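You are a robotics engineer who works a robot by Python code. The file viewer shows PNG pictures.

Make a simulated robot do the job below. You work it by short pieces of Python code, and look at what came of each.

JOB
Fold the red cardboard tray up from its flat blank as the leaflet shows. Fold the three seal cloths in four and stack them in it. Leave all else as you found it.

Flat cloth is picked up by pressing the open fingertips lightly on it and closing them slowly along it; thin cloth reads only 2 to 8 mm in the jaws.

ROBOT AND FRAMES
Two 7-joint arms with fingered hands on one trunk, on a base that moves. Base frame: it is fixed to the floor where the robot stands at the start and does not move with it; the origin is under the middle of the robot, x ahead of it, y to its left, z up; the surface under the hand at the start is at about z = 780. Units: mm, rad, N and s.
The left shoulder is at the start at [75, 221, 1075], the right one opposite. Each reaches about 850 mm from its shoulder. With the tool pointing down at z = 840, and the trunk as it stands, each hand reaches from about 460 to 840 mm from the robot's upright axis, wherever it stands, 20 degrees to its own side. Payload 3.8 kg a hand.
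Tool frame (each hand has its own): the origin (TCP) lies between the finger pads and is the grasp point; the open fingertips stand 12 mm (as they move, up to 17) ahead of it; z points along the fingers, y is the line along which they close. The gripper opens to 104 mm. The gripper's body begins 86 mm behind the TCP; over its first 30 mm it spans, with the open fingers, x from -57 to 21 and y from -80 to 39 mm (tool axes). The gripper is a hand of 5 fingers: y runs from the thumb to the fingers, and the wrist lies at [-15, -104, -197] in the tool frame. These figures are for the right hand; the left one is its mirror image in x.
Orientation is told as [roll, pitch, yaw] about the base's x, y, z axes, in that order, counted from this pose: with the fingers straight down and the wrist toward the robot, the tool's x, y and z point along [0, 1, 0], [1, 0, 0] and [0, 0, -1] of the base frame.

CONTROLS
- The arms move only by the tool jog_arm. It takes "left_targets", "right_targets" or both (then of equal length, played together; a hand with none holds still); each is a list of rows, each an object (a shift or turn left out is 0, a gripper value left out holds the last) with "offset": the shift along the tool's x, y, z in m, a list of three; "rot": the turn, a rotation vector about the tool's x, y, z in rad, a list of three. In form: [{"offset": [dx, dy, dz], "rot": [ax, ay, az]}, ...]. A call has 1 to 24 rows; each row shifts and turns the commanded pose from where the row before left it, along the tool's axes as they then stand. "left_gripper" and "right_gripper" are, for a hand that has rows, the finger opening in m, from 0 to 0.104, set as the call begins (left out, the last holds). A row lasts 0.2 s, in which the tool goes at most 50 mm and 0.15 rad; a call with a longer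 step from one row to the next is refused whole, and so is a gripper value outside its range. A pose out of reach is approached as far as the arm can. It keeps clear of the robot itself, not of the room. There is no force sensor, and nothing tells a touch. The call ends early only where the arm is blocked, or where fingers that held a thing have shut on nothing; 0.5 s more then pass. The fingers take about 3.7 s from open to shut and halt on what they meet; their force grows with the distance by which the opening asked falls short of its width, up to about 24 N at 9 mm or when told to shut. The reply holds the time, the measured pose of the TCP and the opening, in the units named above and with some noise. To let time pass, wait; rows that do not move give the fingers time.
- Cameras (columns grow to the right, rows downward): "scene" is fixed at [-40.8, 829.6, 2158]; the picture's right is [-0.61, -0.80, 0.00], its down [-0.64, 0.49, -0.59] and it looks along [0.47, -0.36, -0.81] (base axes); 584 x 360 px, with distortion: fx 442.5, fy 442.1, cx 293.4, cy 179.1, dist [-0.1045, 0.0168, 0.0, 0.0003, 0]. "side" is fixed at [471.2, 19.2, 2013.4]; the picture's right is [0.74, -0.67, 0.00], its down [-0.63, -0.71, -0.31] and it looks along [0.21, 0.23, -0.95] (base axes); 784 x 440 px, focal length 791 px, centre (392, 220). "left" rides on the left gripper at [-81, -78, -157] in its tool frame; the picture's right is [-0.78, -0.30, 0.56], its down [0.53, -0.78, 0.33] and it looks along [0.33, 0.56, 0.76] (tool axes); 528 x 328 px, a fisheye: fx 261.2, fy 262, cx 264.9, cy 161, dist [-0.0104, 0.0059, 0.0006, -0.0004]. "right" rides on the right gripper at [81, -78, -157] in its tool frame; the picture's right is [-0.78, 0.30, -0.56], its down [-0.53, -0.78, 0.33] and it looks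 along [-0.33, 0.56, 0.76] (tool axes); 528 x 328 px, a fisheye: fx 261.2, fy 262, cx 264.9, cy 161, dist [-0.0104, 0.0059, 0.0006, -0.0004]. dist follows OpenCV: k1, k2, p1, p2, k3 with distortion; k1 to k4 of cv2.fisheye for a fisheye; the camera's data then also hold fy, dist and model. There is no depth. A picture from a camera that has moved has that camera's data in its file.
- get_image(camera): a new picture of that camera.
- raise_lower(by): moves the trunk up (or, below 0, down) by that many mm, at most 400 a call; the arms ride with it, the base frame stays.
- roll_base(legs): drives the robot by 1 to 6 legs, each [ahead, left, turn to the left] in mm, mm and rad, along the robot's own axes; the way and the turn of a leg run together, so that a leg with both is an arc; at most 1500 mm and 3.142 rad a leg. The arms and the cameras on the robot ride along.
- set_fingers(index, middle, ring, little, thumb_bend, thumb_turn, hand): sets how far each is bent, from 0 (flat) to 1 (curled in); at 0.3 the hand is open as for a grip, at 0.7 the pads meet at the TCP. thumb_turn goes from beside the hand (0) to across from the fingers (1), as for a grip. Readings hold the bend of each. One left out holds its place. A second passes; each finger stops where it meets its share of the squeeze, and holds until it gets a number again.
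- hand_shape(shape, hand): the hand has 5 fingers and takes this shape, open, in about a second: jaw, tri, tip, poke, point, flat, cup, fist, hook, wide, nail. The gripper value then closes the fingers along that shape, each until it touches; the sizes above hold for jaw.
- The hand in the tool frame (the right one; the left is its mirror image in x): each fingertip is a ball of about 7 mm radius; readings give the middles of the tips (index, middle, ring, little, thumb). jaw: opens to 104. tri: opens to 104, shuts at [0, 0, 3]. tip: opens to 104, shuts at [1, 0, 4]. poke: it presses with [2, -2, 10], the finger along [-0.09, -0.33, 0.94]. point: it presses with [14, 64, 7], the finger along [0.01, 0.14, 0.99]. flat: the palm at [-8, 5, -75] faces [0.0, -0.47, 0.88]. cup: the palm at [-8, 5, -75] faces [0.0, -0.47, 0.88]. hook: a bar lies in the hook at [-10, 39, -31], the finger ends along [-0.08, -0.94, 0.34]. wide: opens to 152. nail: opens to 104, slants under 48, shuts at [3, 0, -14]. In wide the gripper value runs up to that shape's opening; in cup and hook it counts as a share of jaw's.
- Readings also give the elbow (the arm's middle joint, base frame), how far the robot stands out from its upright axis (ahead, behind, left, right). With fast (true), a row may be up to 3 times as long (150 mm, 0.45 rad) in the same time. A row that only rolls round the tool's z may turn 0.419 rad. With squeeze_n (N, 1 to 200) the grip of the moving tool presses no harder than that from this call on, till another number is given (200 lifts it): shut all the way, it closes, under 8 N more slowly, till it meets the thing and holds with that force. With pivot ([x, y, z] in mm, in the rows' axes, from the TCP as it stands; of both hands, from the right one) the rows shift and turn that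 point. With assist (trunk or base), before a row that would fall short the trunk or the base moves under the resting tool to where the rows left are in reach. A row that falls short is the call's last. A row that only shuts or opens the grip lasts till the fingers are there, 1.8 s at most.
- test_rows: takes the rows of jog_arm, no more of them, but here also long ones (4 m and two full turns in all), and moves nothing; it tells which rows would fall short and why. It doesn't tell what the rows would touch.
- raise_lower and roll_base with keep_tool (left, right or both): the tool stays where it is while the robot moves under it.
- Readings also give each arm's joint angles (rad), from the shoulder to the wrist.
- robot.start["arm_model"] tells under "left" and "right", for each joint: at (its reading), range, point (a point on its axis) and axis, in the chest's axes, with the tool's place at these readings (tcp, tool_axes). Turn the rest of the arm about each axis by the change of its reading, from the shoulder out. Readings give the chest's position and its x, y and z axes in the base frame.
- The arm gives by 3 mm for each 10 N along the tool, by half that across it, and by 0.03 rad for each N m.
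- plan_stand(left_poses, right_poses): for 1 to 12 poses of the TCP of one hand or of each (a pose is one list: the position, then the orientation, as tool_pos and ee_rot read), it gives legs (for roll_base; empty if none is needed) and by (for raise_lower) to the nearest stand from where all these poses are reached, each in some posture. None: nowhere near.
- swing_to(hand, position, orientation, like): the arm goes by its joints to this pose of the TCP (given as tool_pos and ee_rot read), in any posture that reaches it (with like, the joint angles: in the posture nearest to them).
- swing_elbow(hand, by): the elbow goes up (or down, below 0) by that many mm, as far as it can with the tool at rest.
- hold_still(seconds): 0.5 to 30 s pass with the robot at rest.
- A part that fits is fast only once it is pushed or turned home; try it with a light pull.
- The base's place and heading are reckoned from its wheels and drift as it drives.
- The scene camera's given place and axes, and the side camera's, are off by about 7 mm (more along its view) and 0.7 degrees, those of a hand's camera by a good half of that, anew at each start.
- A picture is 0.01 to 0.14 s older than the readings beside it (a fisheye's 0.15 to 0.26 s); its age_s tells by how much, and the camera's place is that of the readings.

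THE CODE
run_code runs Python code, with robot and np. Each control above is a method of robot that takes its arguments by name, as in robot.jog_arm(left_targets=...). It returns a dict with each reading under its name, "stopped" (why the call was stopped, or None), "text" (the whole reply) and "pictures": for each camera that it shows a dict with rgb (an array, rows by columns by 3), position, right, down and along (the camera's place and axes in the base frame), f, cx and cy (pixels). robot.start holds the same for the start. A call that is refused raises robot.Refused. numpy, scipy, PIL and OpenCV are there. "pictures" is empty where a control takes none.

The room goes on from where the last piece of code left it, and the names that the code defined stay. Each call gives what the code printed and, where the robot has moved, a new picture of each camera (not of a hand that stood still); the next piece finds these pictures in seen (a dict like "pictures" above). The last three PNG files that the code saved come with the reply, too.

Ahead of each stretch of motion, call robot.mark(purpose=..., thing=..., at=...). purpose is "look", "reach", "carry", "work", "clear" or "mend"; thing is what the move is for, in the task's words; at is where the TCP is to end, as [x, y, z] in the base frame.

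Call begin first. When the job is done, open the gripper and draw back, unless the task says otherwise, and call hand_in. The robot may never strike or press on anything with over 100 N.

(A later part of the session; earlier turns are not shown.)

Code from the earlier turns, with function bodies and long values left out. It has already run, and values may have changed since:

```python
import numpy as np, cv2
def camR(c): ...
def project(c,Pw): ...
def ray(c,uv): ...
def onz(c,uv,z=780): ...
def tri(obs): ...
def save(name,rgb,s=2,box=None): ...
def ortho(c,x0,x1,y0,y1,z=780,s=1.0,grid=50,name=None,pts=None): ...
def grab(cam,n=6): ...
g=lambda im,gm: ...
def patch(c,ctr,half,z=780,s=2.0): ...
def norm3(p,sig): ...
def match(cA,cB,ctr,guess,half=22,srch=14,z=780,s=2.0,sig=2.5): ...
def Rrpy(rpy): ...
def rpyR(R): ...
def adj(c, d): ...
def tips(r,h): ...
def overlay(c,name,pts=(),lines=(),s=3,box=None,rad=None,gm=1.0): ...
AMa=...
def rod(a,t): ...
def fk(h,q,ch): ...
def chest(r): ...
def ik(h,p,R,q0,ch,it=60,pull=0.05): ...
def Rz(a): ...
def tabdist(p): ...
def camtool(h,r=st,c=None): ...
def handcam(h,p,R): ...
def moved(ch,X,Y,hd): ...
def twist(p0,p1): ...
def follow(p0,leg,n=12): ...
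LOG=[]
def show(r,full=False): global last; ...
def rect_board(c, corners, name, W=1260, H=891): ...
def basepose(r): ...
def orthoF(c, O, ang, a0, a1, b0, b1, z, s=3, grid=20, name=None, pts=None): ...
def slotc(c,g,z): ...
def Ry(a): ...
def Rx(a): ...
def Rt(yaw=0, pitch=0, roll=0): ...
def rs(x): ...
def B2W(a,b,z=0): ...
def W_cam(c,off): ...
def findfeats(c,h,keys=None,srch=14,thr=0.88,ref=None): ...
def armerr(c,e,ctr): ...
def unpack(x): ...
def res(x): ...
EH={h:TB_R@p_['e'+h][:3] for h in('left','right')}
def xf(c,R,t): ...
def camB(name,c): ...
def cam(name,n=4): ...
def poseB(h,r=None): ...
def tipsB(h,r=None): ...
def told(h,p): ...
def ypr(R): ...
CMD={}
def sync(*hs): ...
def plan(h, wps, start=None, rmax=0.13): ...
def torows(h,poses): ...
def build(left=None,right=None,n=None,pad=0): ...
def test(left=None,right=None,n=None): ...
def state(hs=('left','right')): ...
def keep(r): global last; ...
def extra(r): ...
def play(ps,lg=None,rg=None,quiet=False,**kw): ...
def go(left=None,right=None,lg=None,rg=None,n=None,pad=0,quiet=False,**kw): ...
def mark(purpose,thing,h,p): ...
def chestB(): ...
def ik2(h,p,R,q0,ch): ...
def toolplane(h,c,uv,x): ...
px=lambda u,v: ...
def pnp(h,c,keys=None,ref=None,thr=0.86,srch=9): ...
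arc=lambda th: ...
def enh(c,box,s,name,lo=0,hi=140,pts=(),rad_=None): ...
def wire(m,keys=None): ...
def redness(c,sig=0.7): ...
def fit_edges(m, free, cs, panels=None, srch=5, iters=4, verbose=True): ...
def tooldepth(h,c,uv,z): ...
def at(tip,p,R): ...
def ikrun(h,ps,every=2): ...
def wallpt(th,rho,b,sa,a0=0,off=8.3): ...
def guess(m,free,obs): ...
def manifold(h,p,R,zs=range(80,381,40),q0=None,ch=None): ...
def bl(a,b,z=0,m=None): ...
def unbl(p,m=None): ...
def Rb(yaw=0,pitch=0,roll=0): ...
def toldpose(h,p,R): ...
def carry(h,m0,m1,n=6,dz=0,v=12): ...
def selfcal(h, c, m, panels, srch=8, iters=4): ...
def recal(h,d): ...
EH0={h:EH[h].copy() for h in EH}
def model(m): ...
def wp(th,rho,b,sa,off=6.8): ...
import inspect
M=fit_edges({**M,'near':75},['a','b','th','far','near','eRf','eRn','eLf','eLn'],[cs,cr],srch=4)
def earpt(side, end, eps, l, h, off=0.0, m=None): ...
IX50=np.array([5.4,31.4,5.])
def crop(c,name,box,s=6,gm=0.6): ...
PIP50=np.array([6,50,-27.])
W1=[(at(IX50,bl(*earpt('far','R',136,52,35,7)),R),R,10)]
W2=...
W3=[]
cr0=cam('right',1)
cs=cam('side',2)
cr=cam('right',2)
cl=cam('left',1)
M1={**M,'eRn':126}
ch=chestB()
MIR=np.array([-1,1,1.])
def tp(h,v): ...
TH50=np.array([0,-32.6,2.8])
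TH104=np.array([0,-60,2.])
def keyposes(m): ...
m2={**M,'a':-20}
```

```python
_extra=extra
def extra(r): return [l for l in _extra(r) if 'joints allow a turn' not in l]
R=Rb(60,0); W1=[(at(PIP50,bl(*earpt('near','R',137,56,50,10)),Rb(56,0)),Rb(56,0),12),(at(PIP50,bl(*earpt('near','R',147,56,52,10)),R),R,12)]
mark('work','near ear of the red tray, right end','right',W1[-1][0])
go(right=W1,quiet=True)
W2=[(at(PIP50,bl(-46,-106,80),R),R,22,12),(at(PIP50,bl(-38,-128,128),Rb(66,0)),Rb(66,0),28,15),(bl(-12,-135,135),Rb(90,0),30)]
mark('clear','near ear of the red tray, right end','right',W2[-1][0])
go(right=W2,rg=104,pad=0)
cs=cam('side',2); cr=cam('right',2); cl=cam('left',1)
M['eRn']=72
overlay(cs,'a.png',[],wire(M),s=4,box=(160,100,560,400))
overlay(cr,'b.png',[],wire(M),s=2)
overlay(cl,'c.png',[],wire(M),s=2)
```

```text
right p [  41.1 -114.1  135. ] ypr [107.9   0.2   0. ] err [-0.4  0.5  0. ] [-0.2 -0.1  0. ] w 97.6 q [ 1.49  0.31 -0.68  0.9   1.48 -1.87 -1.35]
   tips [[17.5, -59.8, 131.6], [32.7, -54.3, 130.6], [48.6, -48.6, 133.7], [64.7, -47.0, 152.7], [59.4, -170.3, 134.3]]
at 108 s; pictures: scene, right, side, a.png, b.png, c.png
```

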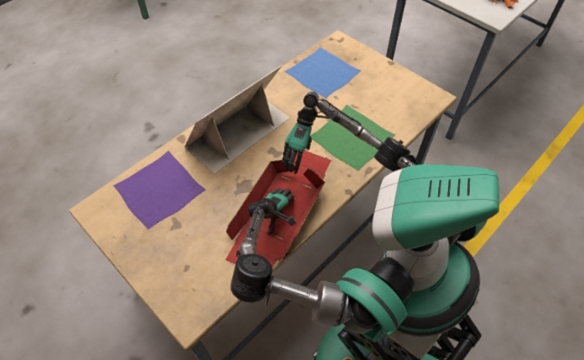

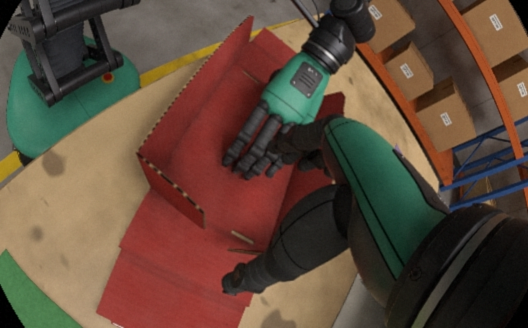

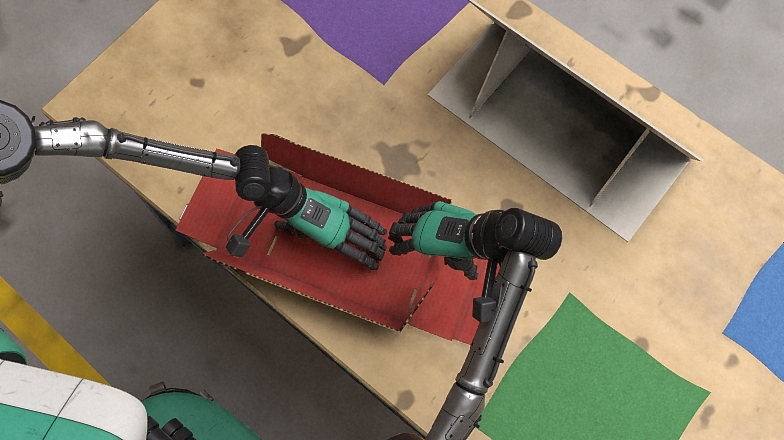

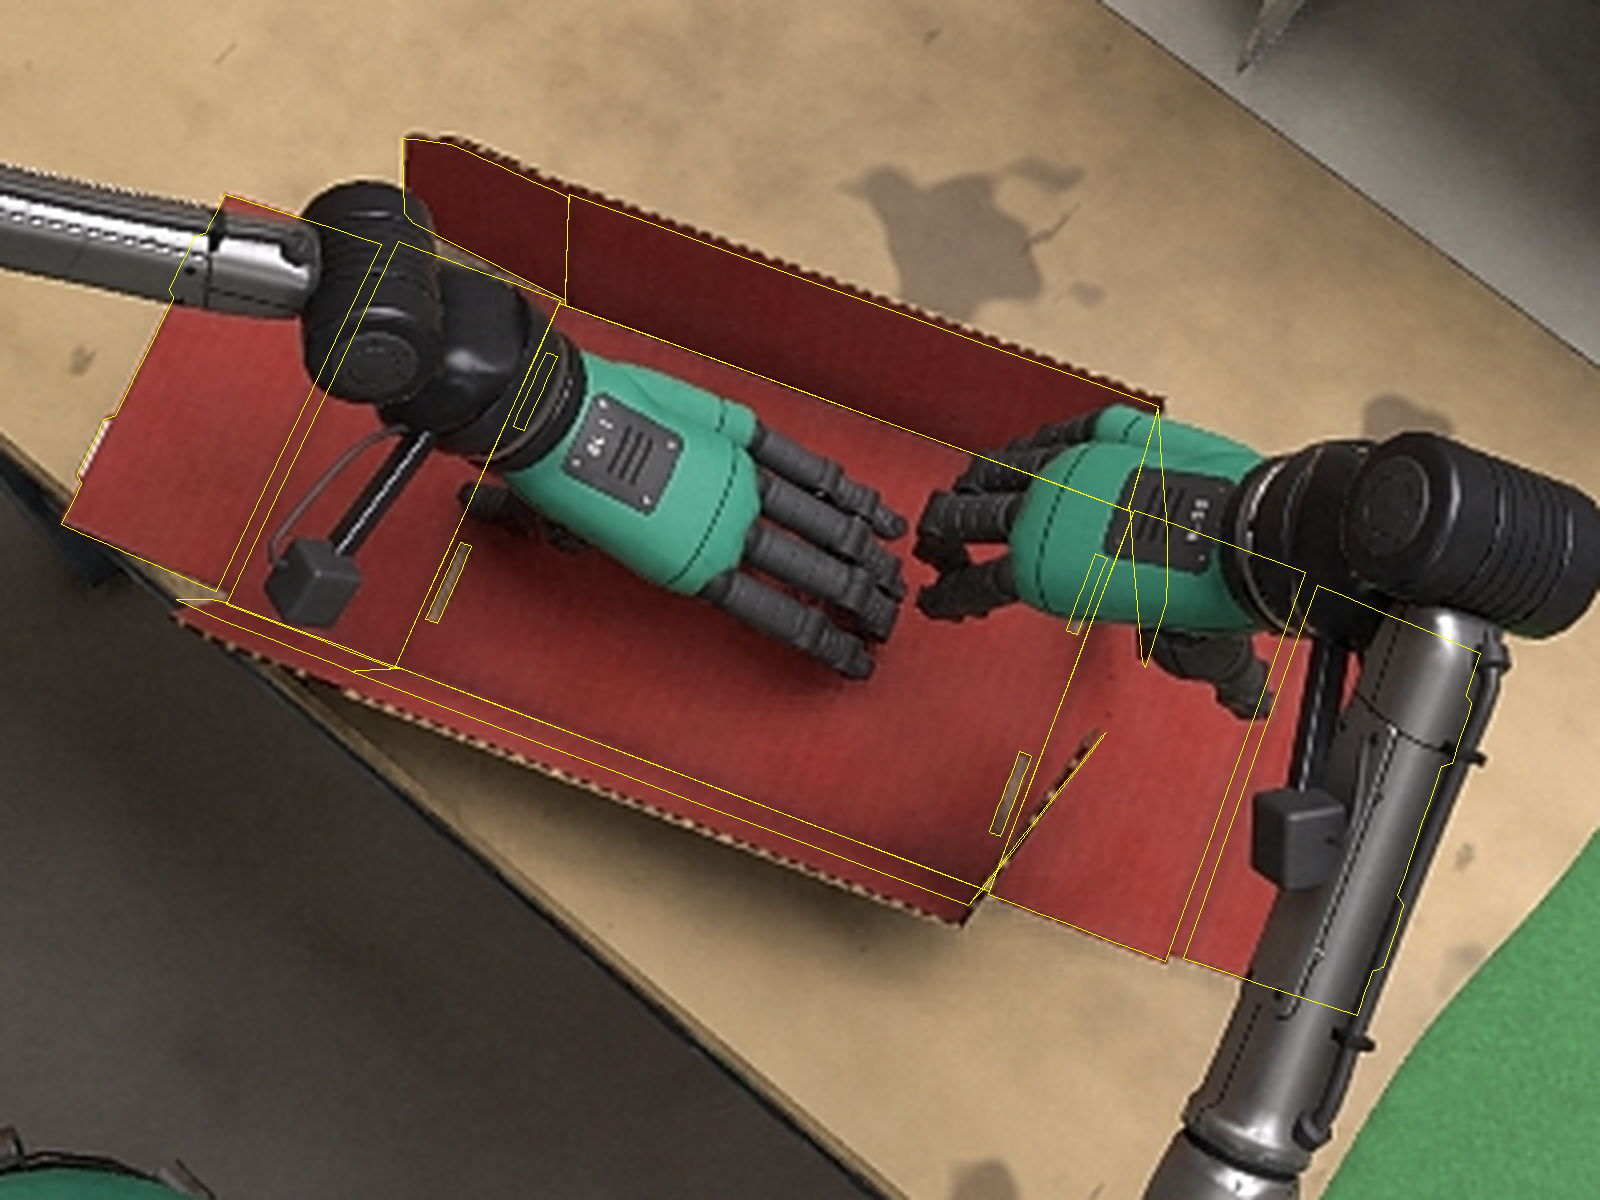

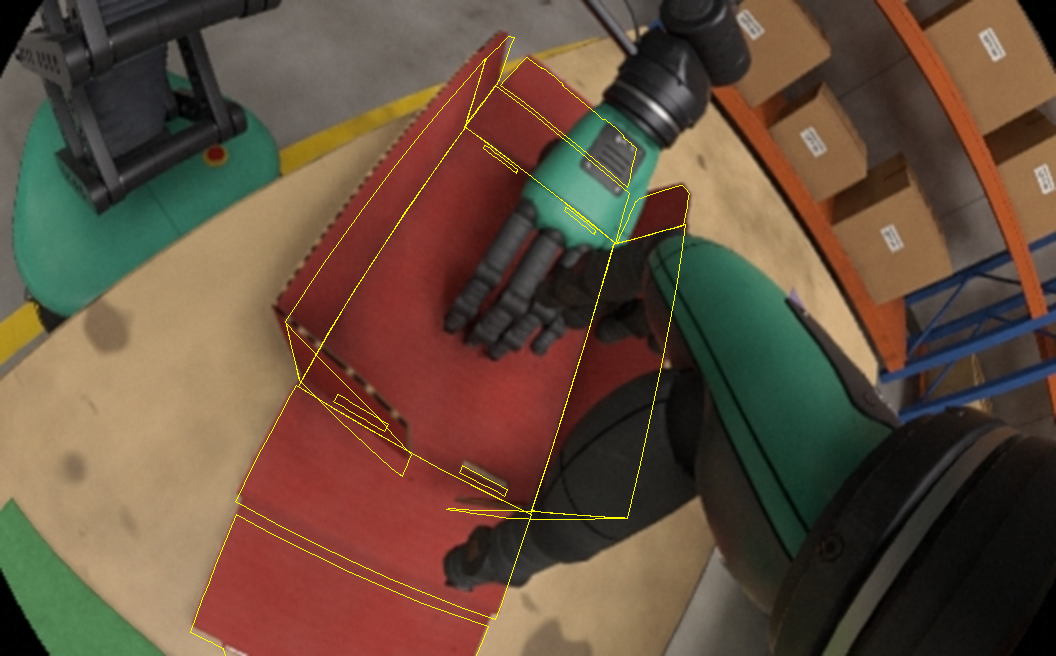

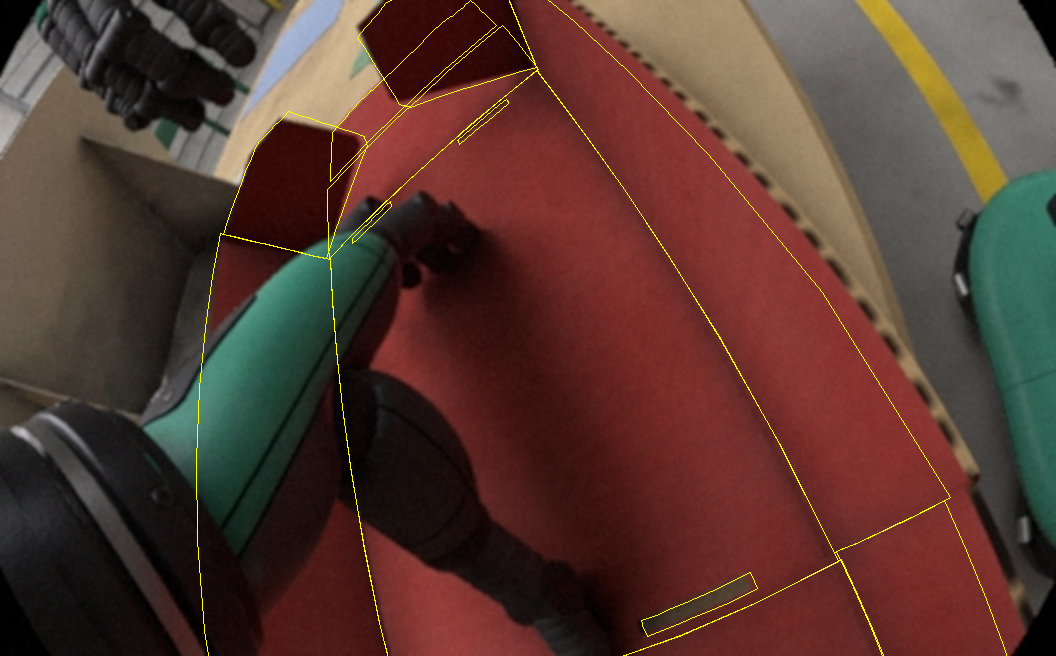

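```python
M=fit_edges({**M,'near':66},['a','b','th','far','near'],[cs],panels=['far','near','oL','iL','oR','iR','eLf','eLn'],srch=4)
M=fit_edges(M,['far','near'],[cs,cl,cr],panels=['far','near','eLn'],srch=4)
crop(cr,'a.png',(200,90,400,320),5,0.55)
R=Rb(-90,-50); Pst=(at(TH104,bl(-140,205,100),R),R); print(np.round(Pst[0]))
ch=chestB()
for q0 in ([1.06,1.57,-1.5,1.89,0.18,0.97,0.83],[-1.0,1.8,0.6,1.9,0.2,1.0,0.8],[-1.0,1.8,0.6,1.9,2.8,-1.0,-2.0],[0,1.3,-0.3,1.9,0,0.6,1]):
    q,e,mg,pts=ik2('left',*Pst,np.array(q0),ch); print(round(e,1),round(mg,2),np.round(q,2),np.round(pts[3]))
W=[(CMD['left'][0]+[0,0,45],None,20,20),(bl(-10,75,110),Rb(-90,-5),35,30),(Pst[0],Pst[1],40)]
ps=build(left=W); ikrun('left',ps['left'],1)
```

```text
{'a': 11.7, 'b': 17.5, 'th': 17.7, 'far': 70.5, 'near': 67.1, 'tilt': 0, 'eLf': -8.2, 'eRf': 68, 'eRn': 72, 'eLn': 0.0} med 0.19 {'far': 47, 'eLf': 23, 'near': 18, 'eLn': 8, 'oL': 6, 'iL': 20, 'oR': 19, 'iR': 4}
{'a': 11.7, 'b': 17.5, 'th': 17.7, 'far': 70.5, 'near': 65.8, 'tilt': 0, 'eLf': -8.2, 'eRf': 68, 'eRn': 72, 'eLn': 0.0} med 0.23 {'far': 47, 'near': 80, 'eLn': 29}
[-173.  135.  147.]
0.0 0.19 [ 1.11  1.65 -1.27  2.31  0.16  0.59  1.08] [-477.  530.  301.]
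0.0 0.19 [-0.45  1.35  0.37  2.31 -0.27  0.6   1.45] [-499.  525.  240.]
0.0 0.19 [-0.06  0.71  0.24  2.31  2.04 -1.   -1.04] [-523.  433.   82.]
0.0 0.19 [ 0.28  1.73 -0.48  2.31  0.38  0.62  0.89] [-463.  527.  333.]
0 [-11.  51.   8.] e 0.2 mg 0.0 [-1.14  2.56  1.02  1.58  2.17 -0.57 -0.65] elbow [-234.  375.  336.]
1 [-11.  52.  28.] e 0.1 mg 0.01 [-1.09  2.55  1.02  1.6   2.19 -0.59 -0.64] elbow [-237.  378.  348.]
2 [-14.  60.  54.] e 0.1 mg 0.06 [-1.03  2.49  1.01  1.65  2.23 -0.61 -0.65] elbow [-248.  391.  361.]
3 [-18.  75.  85.] e 0.1 mg 0.13 [-0.96  2.42  1.01  1.7   2.28 -0.63 -0.68] elbow [-264.  409.  373.]
4 [-29.  86. 107.] e 0.1 mg 0.22 [-0.89  2.33  0.99  1.78  2.33 -0.62 -0.72] elbow [-283.  429.  380.]
5 [-50.  95. 117.] e 0.0 mg 0.28 [-0.86  2.19  0.95  1.9   2.42 -0.54 -0.85] elbow [-312.  459.  371.]
6 [-75. 103. 123.] e 0.1 mg 0.27 [-0.87  2.04  0.94  2.02  2.51 -0.48 -1.01] elbow [-344.  486.  353.]
7 [-99. 111. 129.] e 0.1 mg 0.21 [-0.9   1.88  0.94  2.12  2.65 -0.45 -1.21] elbow [-379.  507.  331.]
8 [-124.  119.  135.] e 0.2 mg 0.02 [-0.91  1.74  0.91  2.2   2.83 -0.46 -1.47] elbow [-415.  520.  312.]
9 [-148.  127.  141.] e 0.3 mg 0.24 [ 0.08  1.11  0.03  2.27  2.2  -0.74 -1.07] elbow [-478.  499.  166.]
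10 [-173.  135.  147.] e 0.0 mg 0.19 [-0.02  0.58  0.26  2.31  1.95 -1.11 -0.98] elbow [-520.  404.   59.]
at 108 s; pictures: a.png
```

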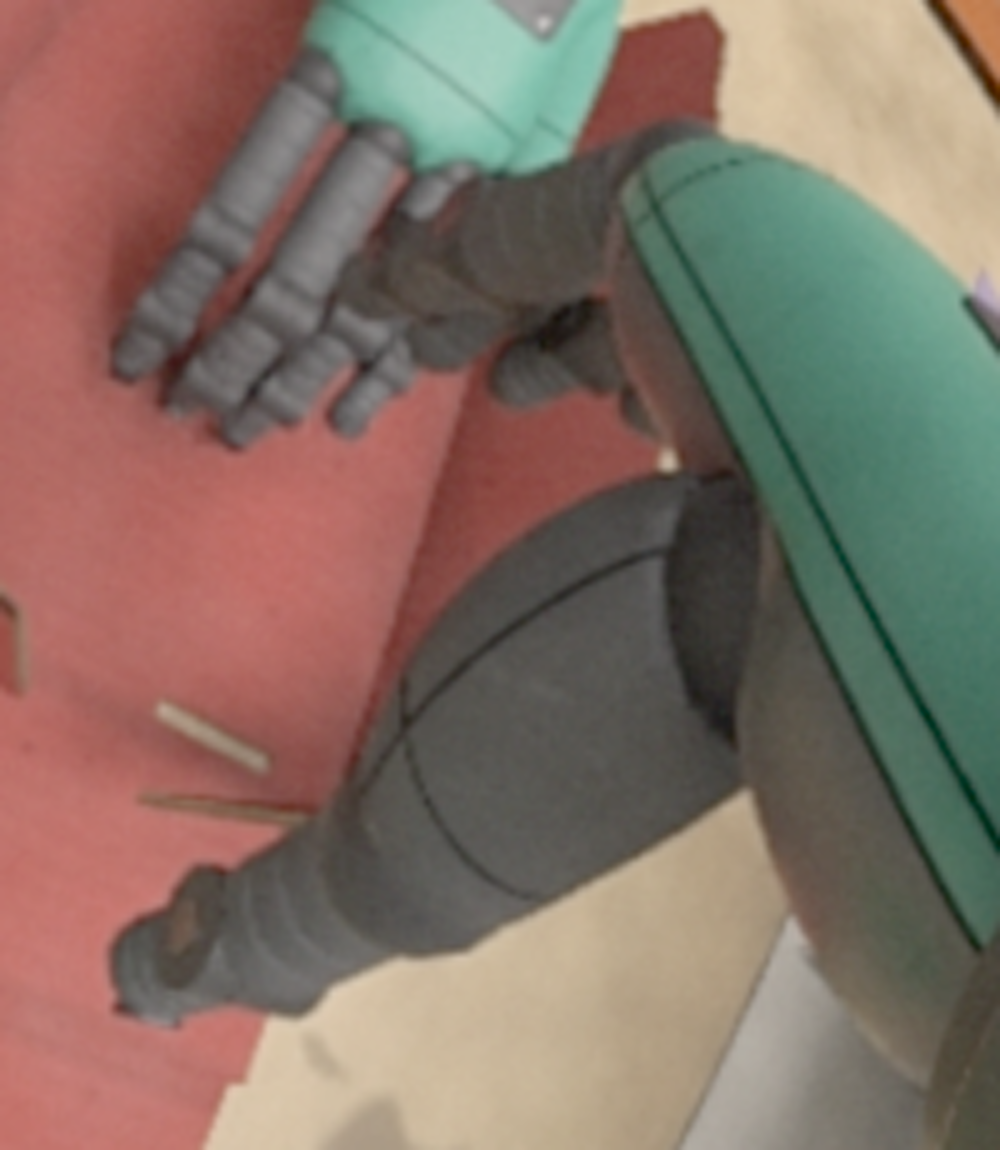

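```python
for k,u in {'ttip':(160,965),'tip2':(250,945),'tmp':(440,850)}.items(): print(k,np.round(toolplane('right',cr,np.array(u)/5+[200,90]-0.5,0),1))
for k,u in {'tip':(365,285),'pip':(490,240)}.items(): print(k,np.round(toolplane('right',cr,np.array(u)/5+[200,90]-0.5,6),1))
print(last['right_fingertips'])
RH=Rb(90,0); HOLD=bl(-12,-48,-12)
WL=[(CMD['left'][0]+[0,0,45],None,22,20),(bl(-20,85,115),Rb(-90,-5),40,30),(Pst[0]+[0,10,0],Rb(-90,-42),45)]
WR=[(bl(-12,-115,135),RH,6,10),(bl(-12,-50,120),RH,22,25),(HOLD+[0,0,28],RH,22)]
ps=build(left=WL,right=WR); print(len(ps['left']))
r=robot.test_rows(left_targets=torows('left',ps['left']),right_targets=torows('right',ps['right'])); print(r['text'])
for (pl,Rl),(pr,Rr) in zip(ps['left'],ps['right']): print(np.round(unbl(pl+Rl@[0,83,-13])),np.round(unbl(pl+Rl@[0,-85,-16])),np.round(unbl(pr+Rr@[0,83,-13])),np.round(unbl(pr+Rr@[0,-85,-16])))
```

```text
ttip [ -0.  -57.8   3.9]
tip2 [  0.  -53.7 -17.7]
tmp [  0.  -41.8 -49.7]
tip [ 6.  61.   6.7]
pip [  6.   51.4 -30.6]
[[5.9, 58.9, 3.2], [-10.3, 59.5, 4.2], [-27.2, 60.0, 1.1], [-43.0, 56.5, -17.9], [-0.1, -59.1, 1.0]]
12
every row is in reach
left fingertips at the last pose, as now bent (base frame): [[504.0, 359.0, 990.0], [519.0, 366.0, 989.0], [533.0, 376.0, 993.0], [540.0, 401.0, 1004.0], [451.0, 473.0, 880.0]]
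right fingertips at the last pose, as now bent (base frame): [[678.0, 315.0, 792.0], [693.0, 323.0, 791.0], [707.0, 331.0, 794.0], [723.0, 335.0, 814.0], [739.0, 214.0, 794.0]]
[-13. -44.  18.] [-10. 124.  21.] [-12. -46. 148.] [ -12. -214.  151.]
[-13. -44.  36.] [-10. 124.  39.] [-12. -41. 148.] [ -12. -209.  151.]
[-14. -38.  58.] [-12. 130.  59.] [-12. -34. 148.] [ -12. -202.  151.]
[-16. -23.  87.] [-15. 145.  83.] [-12. -24. 146.] [ -12. -192.  149.]
[-19.  -7. 116.] [-18. 161. 107.] [-12.  -4. 142.] [ -12. -172.  145.]
[-29.   9. 137.] [-29. 176. 119.] [-12.  15. 137.] [ -12. -153.  140.]
[-45.  27. 153.] [-45. 191. 119.] [-12.  28. 127.] [ -12. -140.  130.]
[-63.  45. 166.] [-63. 205. 115.] [-12.  33. 110.] [ -12. -135.  113.]
[-82.  64. 178.] [-82. 218. 111.] [-12.  34.  90.] [ -12. -134.   93.]
[-100.   83.  190.] [-100.  230.  108.] [-12.  34.  70.] [ -12. -134.   73.]
[-119.  104.  202.] [-119.  241.  105.] [-12.  35.  49.] [ -12. -133.   52.]
[-137.  125.  212.] [-137.  251.  102.] [-12.  35.  29.] [ -12. -133.   32.]
at 110 s; pictures: scene, side
```

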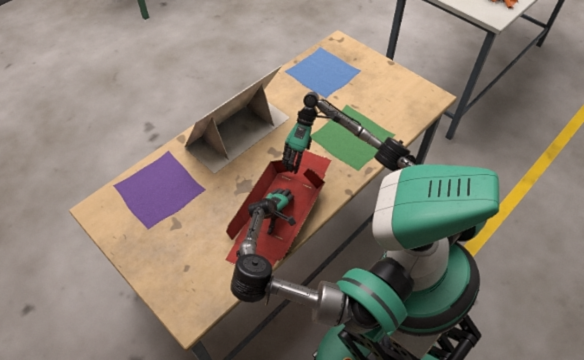

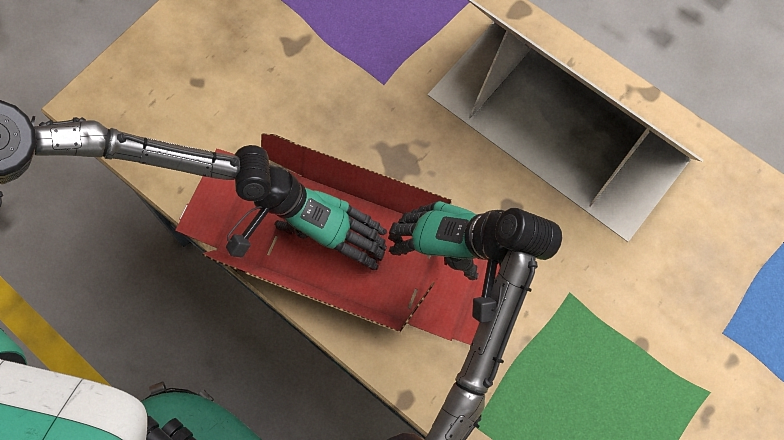

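```python
HOLD=bl(-6,-43,-12)
WR=[(bl(-6,-46,118),RH,30,30),(HOLD+[0,0,22],RH,24)]
pl=build(left=WL)['left']; pr=build(right=WR)['right']; print(len(pl),len(pr))
ps={'left':pl+[pl[-1]]*max(0,6+len(pr)-len(pl)),'right':[CMD['right']]*6+pr}
ps['right']+= [pr[-1]]*(len(ps['left'])-len(ps['right']))
for (p1,Rl),(p2,Rr) in zip(ps['left'],ps['right']): print(np.round(unbl(p1+Rl@[0,83,-13])),np.round(unbl(p2+Rr@[0,83,-13])),np.round(unbl(p2+Rr@[0,-85,-16])))
mark('reach','floor of the red tray, to hold it down','right',HOLD)
keep(robot.hand_shape(shape='wide',hand='right'))
play(ps,rg=152)
print(last['left_elbow'],last['right_elbow'])
cs=cam('side',2); cr=cam('right',2); cl=cam('left',2)
overlay(cs,'a.png',[],wire(M),s=4,box=(160,100,560,400))
overlay(cr,'b.png',[],wire(M),s=2)
overlay(cl,'c.png',[],wire(M),s=2)
```

```text
10 8
[-13. -44.  22.] [-12. -52. 148.] [ -12. -220.  151.]
[-13. -42.  44.] [-12. -52. 148.] [ -12. -220.  151.]
[-15. -29.  75.] [-12. -52. 148.] [ -12. -220.  151.]
[-18. -10. 110.] [-12. -52. 148.] [ -12. -220.  151.]
[-29.   9. 137.] [-12. -52. 148.] [ -12. -220.  151.]
[-49.  30. 156.] [-12. -52. 148.] [ -12. -220.  151.]
[-71.  52. 171.] [-10. -24. 143.] [ -10. -192.  146.]
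[-93.  75. 186.] [ -8.   3. 137.] [  -8. -165.  140.]
[-115.  100.  199.] [ -7.  26. 129.] [  -7. -142.  132.]
[-137.  125.  212.] [ -6.  36. 112.] [  -6. -132.  115.]
[-137.  125.  212.] [-6. 38. 91.] [  -6. -130.   94.]
[-137.  125.  212.] [-6. 39. 68.] [  -6. -129.   71.]
[-137.  125.  212.] [-6. 39. 46.] [  -6. -129.   49.]
[-137.  125.  212.] [-6. 40. 23.] [  -6. -128.   26.]
left p [-173.3  145.1  147.5] ypr [-72.2 -41.8  -0. ] err [-0.4  0.3  0.2] [0.2 0.1 0. ] w 151.6 q [-0.77  1.36  0.77  2.36  2.68 -0.61 -1.44]
   tips [[-162.4, 93.0, 213.1], [-146.8, 98.2, 212.4], [-130.6, 104.9, 216.0], [-119.5, 128.3, 228.0], [-196.4, 214.6, 102.8]]
right p [ 19.2 -25.5   9.4] ypr [1.078e+02 3.000e-01 1.000e-01] err [ 0.1 -0.2 -0.6] [-0.3  0.   0.1] w 151.3 q [ 1.26  0.21 -0.76  1.    1.38 -1.63 -1.33]
   tips [[-11.9, 52.0, 23.1], [4.5, 57.4, 21.8], [20.3, 63.4, 25.2], [39.0, 60.0, 45.2], [44.8, -104.8, 25.0]]
[95.2, 721.8, 1035.9] [504.0, 7.0, 944.9]
at 115 s; pictures: scene, right, left, side, a.png, b.png, c.png
```

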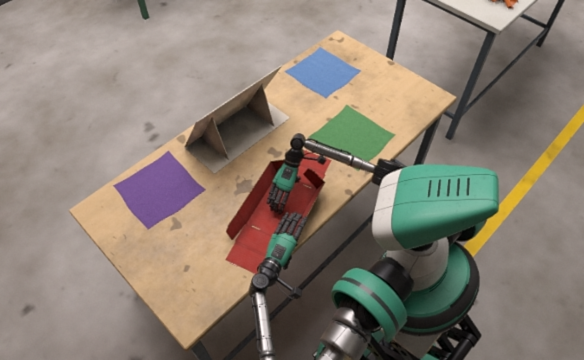

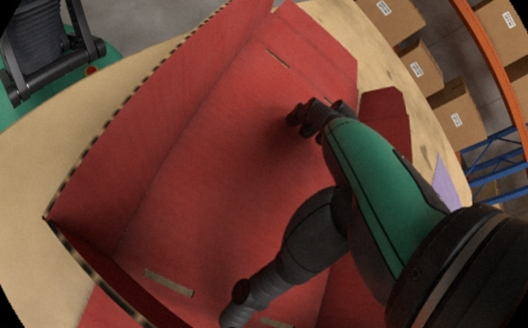

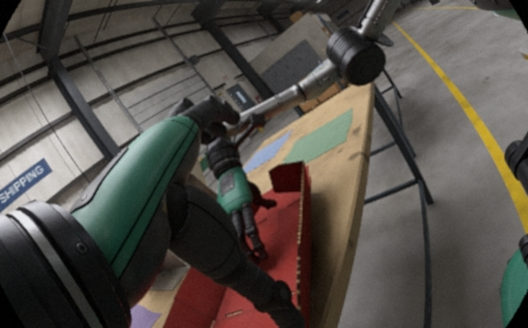

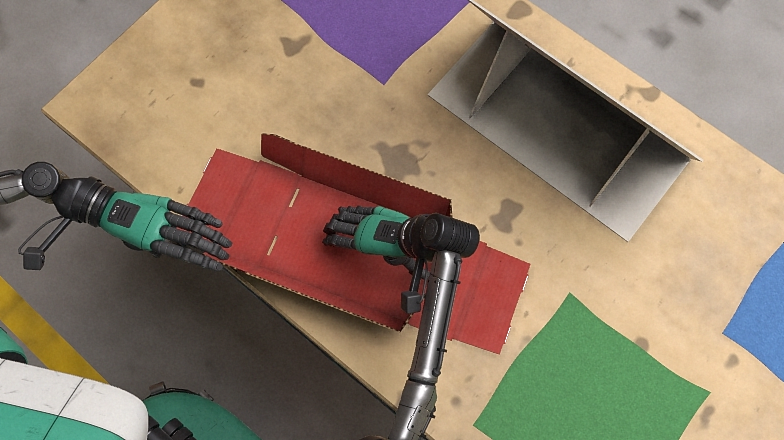

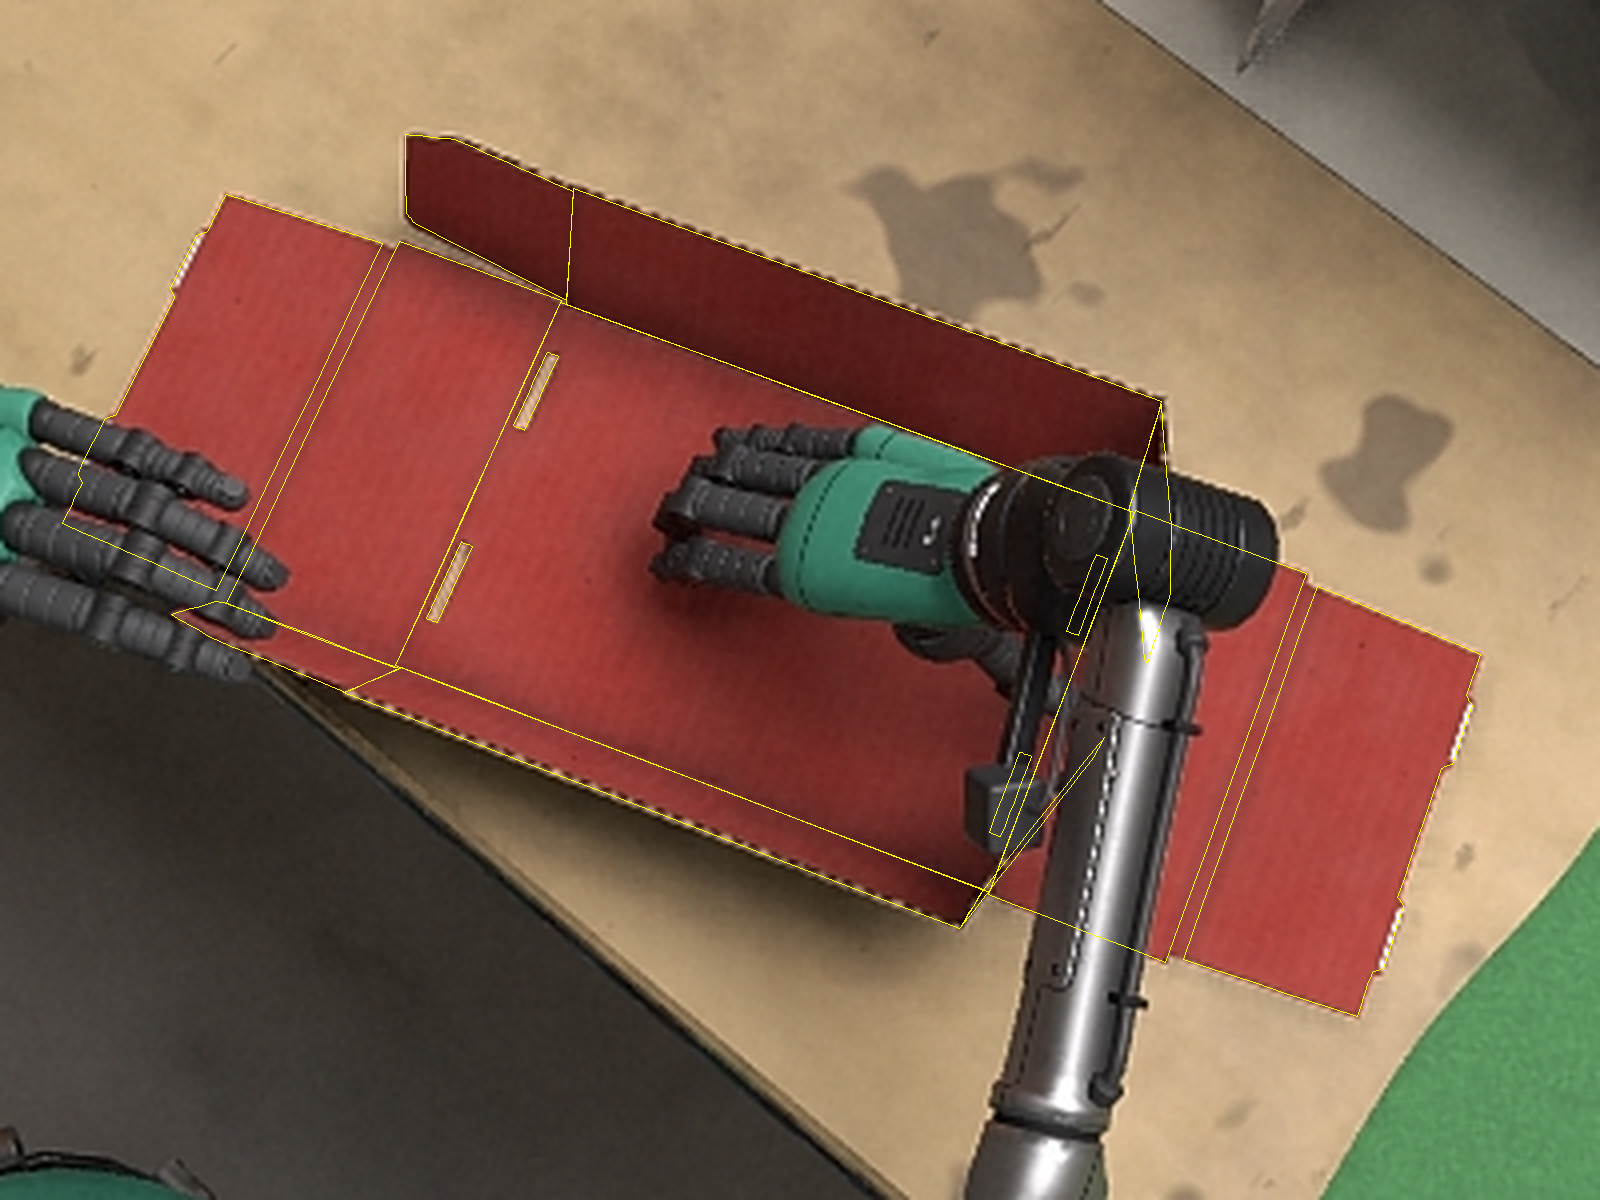

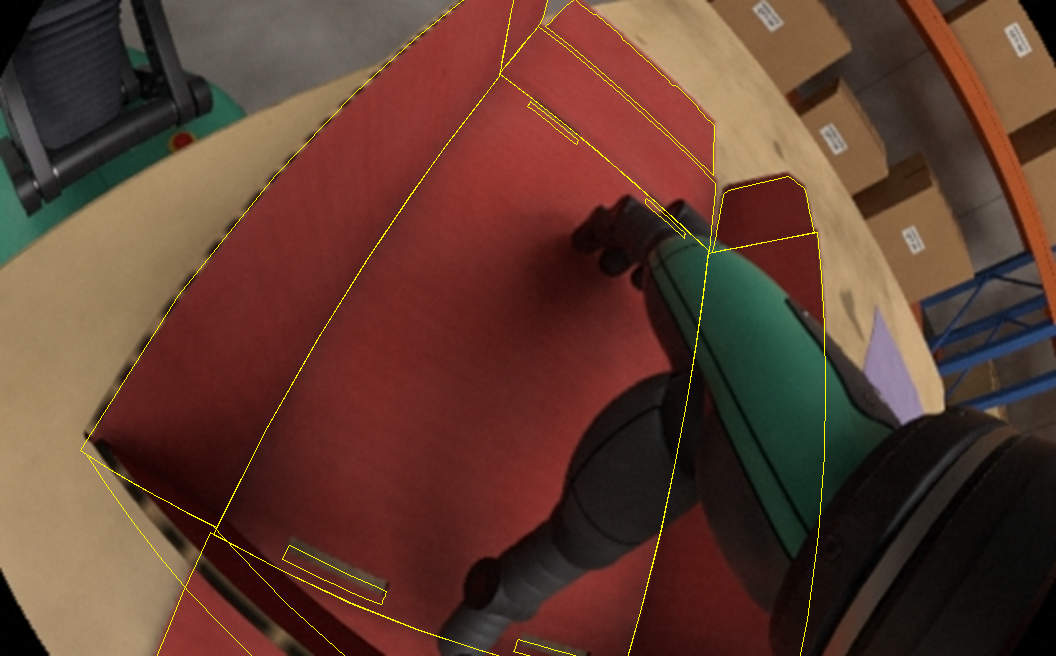

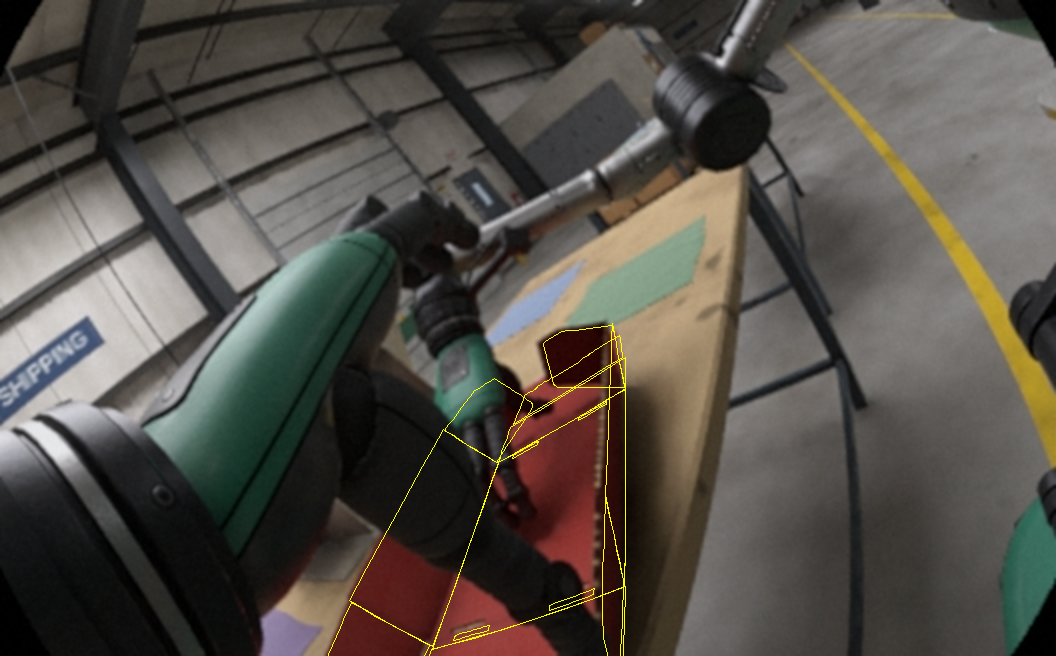

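```python
go(right=[(HOLD+[0,0,10],RH,12),(HOLD+[0,0,2],RH,5)])
R=Rb(-90,-50)
mark('reach','near ear of the red tray, left end','left',at(TH104,bl(-128,178,30),R))
keep(robot.hand_shape(shape='jaw',hand='left'))
r=keep(robot.swing_elbow(hand='left',by=-170)); print(extra(r),r['stopped']); state(); print(last['left_elbow'])
```

```text
right p [ 19.2 -24.6  -3.9] ypr [107.7  -0.7  -0.3] err [0.1 0.7 6.1] [ 0.7 -0.1  0. ] w 151.3 q [ 1.24  0.21 -0.76  0.97  1.38 -1.61 -1.36]
   tips [[-11.9, 52.7, 11.2], [4.6, 59.3, 11.9], [20.4, 64.0, 13.5], [39.0, 60.3, 33.5], [44.5, -106.7, 10.9]]
[] None
left p [-173.8  144.8  148.3] ypr [-72.4 -42.    0.5] err [-1. -0.  1.] [ 0.1 -0.4  0.2] w 95.5 q [-0.06  0.75  0.31  2.36  1.95 -1.07 -0.9 ]
   tips [[-165.9, 100.7, 184.6], [-149.4, 103.3, 184.8], [-134.5, 110.5, 188.6], [-124.1, 130.1, 200.4], [-186.7, 185.7, 106.1]]
right p [ 19.3 -23.7  -2.7] ypr [107.7  -0.8  -0.4] err [0.3 1.6 7.3] [ 0.9 -0.1  0. ] w 151.3 q [ 1.24  0.21 -0.75  0.97  1.38 -1.61 -1.36]
   tips [[-11.8, 53.5, 12.6], [4.1, 59.0, 11.7], [20.5, 64.9, 14.9], [37.9, 62.8, 35.5], [45.2, -104.0, 11.0]]
[99.1, 638.1, 869.1]
at 119 s; pictures: scene, right, left, side
```

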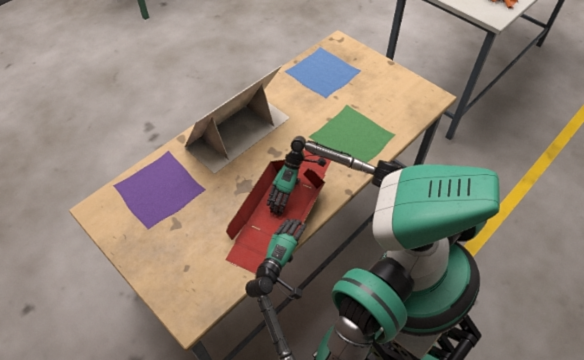

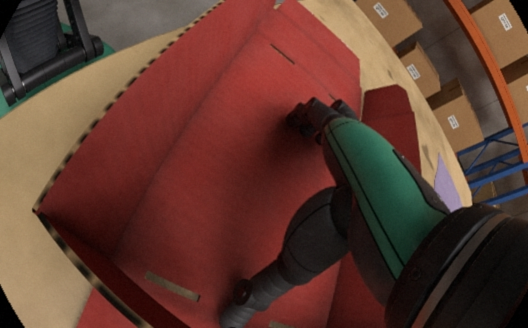

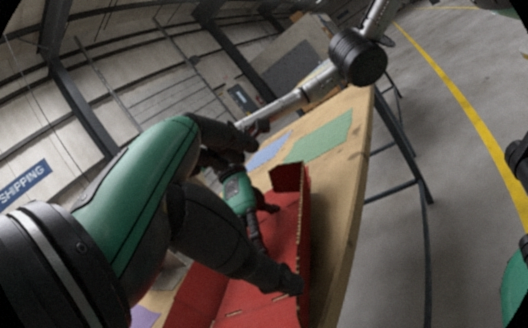

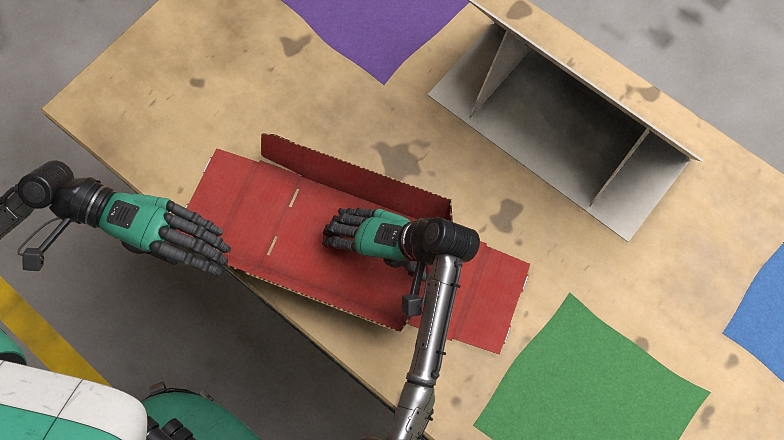

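```python
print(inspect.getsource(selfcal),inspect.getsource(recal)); print(EH); print(EH0)
cs=cam('side',3); cl=cam('left',3); cr=cam('right',2)
M=fit_edges(M,['a','b','th','far','near','eLf','eLn'],[cs],panels=['far','near','oL','iL','oR','iR','eLf','eLn'],srch=4)
overlay(cl,'a.png',[],wire(M),s=4,box=(160,120,400,328))
overlay(cs,'b.png',tipsB('left'),wire(M),s=5,box=(60,120,330,330))
```

```text
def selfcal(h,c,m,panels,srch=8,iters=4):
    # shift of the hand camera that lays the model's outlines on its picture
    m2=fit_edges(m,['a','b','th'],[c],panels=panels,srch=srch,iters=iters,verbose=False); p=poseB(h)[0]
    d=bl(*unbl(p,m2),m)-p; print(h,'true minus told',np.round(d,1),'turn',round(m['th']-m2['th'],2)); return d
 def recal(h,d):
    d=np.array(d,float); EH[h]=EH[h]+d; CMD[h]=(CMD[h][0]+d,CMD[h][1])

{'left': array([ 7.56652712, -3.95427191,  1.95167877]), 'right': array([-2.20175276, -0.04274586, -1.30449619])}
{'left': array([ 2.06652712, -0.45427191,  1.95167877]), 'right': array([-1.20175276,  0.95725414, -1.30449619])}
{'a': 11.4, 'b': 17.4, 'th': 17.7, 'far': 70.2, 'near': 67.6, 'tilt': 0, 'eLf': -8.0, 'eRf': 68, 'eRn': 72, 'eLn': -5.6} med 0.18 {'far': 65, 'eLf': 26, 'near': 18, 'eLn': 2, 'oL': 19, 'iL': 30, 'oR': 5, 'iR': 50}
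at 124 s; pictures: a.png, b.png
```

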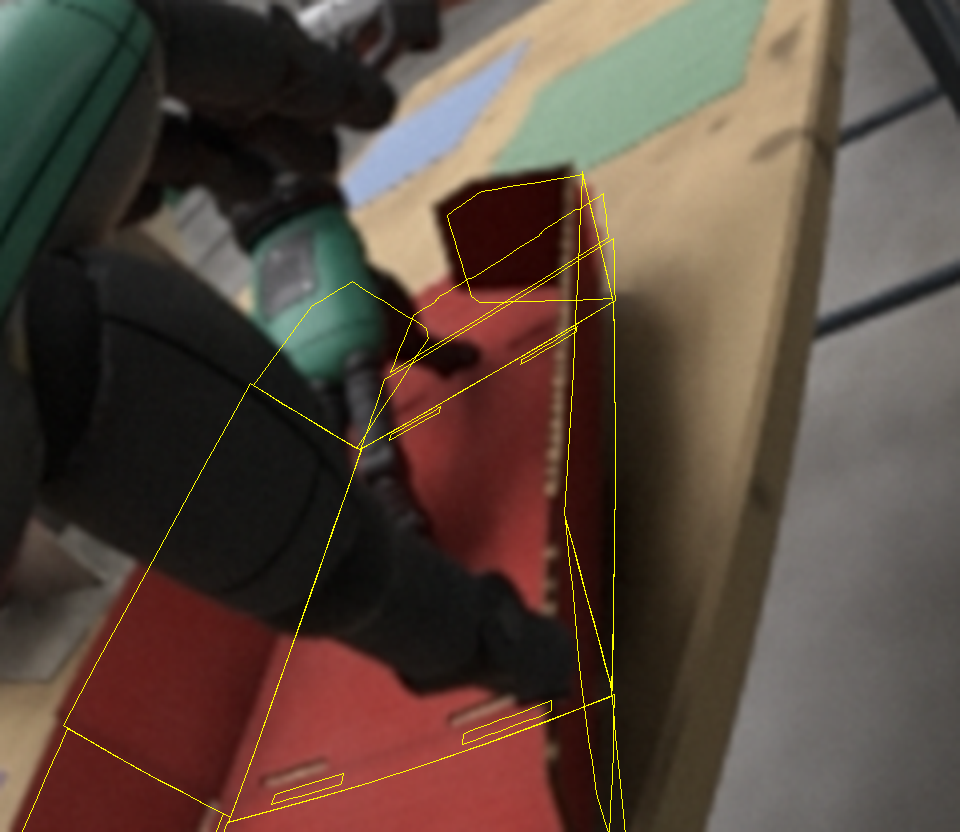

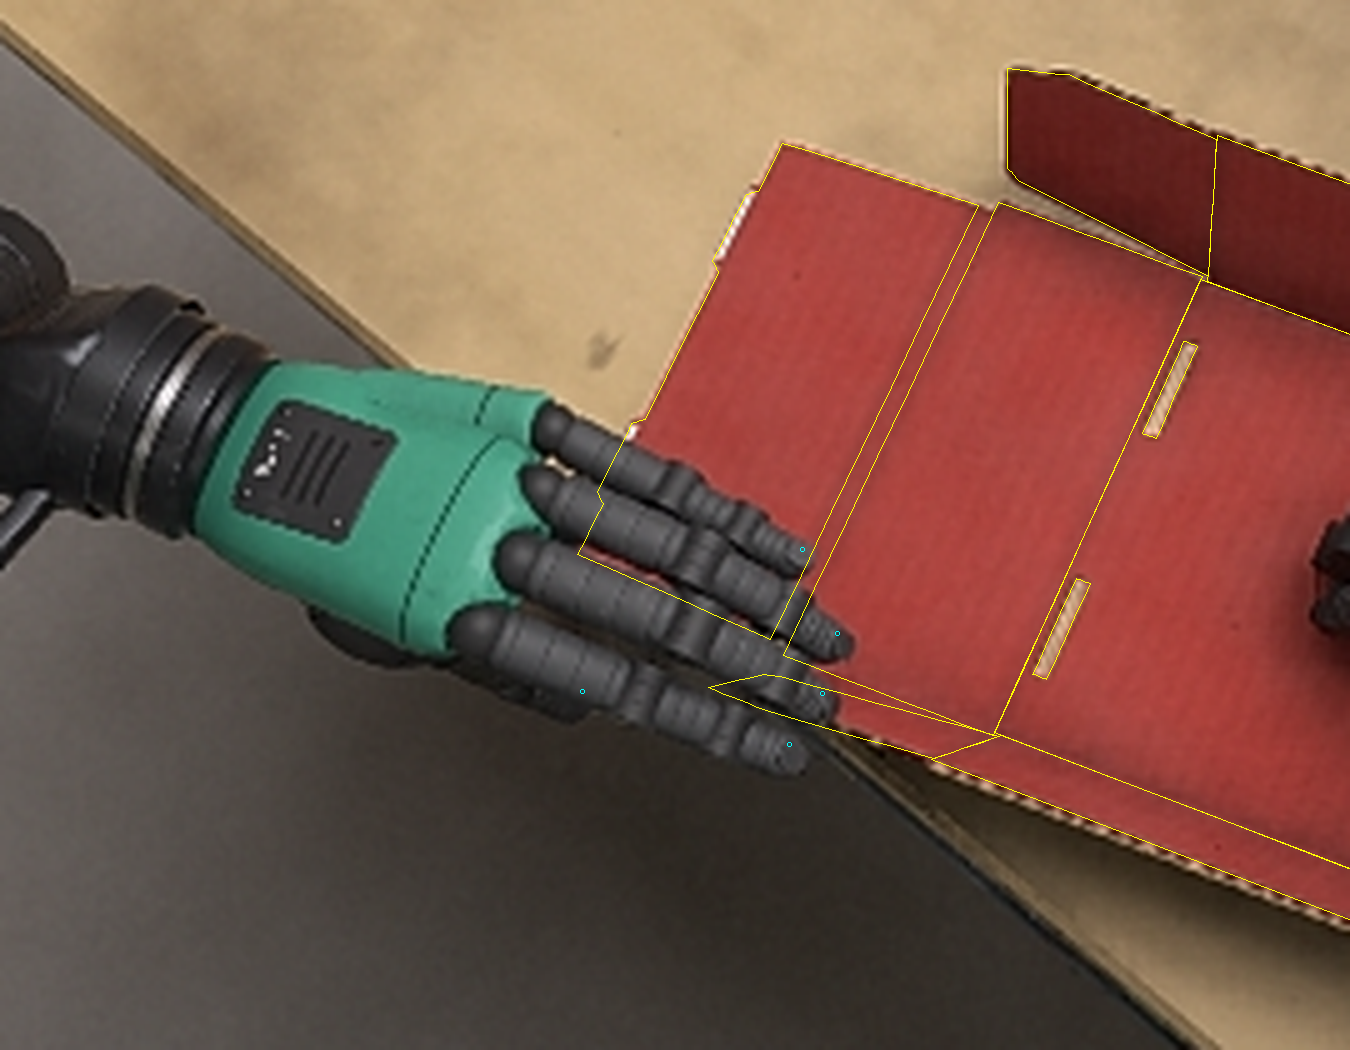

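```python
recal('left',[-3.5,1,0]); M['eLn']=0; M['near']=66.5
R=Rb(-90,-50); T=lambda q,v,c=0:(at(TH104,bl(*q),R),R,v,c)
WN0=[T((-134,186,60),22,20),T((-124,180,30),18,10)]
WN=[T(earpt('near','L',e,50,max(20,30-e/4),8),15) for e in (12,32,52,72,92,110,126,140)]
WX=[T(earpt('near','L',e,54,20,9),22,10) for e in (112,84)]+[T((-25,185,38),30,25),T((70,226,32),38,30),T((132,218,30),30,20),T((122,180,30),22,10)]
WF=[T(earpt('far','L',e,50,max(20,30-e/4),8),15) for e in (8,30,52,72,92,110,126,140)]
for w in WN+WF: print(np.round(unbl(w[0]+R@TH104)))
ps=build(left=WN0+WN+WX+WF); ikrun('left',ps['left'],4)
r=test(left=WN0+WN+WX+WF,n=24)
```

```text
[-93. 176.  27.]
[-75. 172.  30.]
[-61. 163.  34.]
[-51. 149.  38.]
[-46. 132.  40.]
[-47. 116.  40.]
[-51. 103.  38.]
[-57.  92.  35.]
[ 95. 176.  28.]
[ 75. 173.  29.]
[ 59. 163.  32.]
[ 49. 149.  36.]
[ 44. 132.  37.]
[ 45. 116.  37.]
[ 49. 103.  36.]
[55. 92. 33.]
0 [-170.  134.  130.] e 0.0 mg 0.2 [ 0.    0.58  0.23  2.31  1.85 -1.15 -0.94] elbow [-514.  402.   56.]
4 [-139.  118.   76.] e 0.0 mg 0.39 [ 0.05  0.42  0.12  2.11  1.82 -1.18 -1.15] elbow [-506.  359.   31.]
8 [-83. 117.  81.] e 0.0 mg 0.58 [ 0.26  0.42  0.04  1.92  1.8  -1.19 -1.14] elbow [-449.  357.   33.]
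12 [-57.  69.  86.] e 0.0 mg 0.64 [ 0.38  0.37 -0.11  1.87  1.71 -1.1  -1.1 ] elbow [-418.  340.   33.]
16 [-61. 113.  87.] e 0.0 mg 0.65 [ 0.35  0.42 -0.    1.85  1.79 -1.19 -1.13] elbow [-426.  354.   37.]
20 [ 18. 213.  80.] e 0.0 mg 0.62 [ 0.65  0.51 -0.    1.35  1.95 -1.38 -1.33] elbow [-357.  379.   78.]
24 [ 83. 194.  77.] e 0.0 mg 0.6 [ 0.93  0.43 -0.13  0.99  1.91 -1.39 -1.44] elbow [-294.  353.  112.]
28 [ 36. 162.  78.] e 0.0 mg 0.69 [ 0.7   0.42 -0.07  1.34  1.87 -1.31 -1.31] elbow [-341.  354.   73.]
32 [ 29. 109.  84.] e 0.0 mg 0.75 [ 0.67  0.36 -0.11  1.46  1.79 -1.22 -1.24] elbow [-345.  335.   62.]
34 [47. 87. 81.] e 0.0 mg 0.71 [ 0.73  0.31 -0.16  1.37  1.77 -1.19 -1.26] elbow [-328.  321.   68.]
24 rows: every row is in reach
left fingertips at the last pose, as now bent (base frame): [[728.0, 352.0, 900.0], [744.0, 359.0, 900.0], [757.0, 368.0, 903.0], [763.0, 390.0, 913.0], [698.0, 422.0, 811.0]]
at 126 s; pictures: scene, side
```

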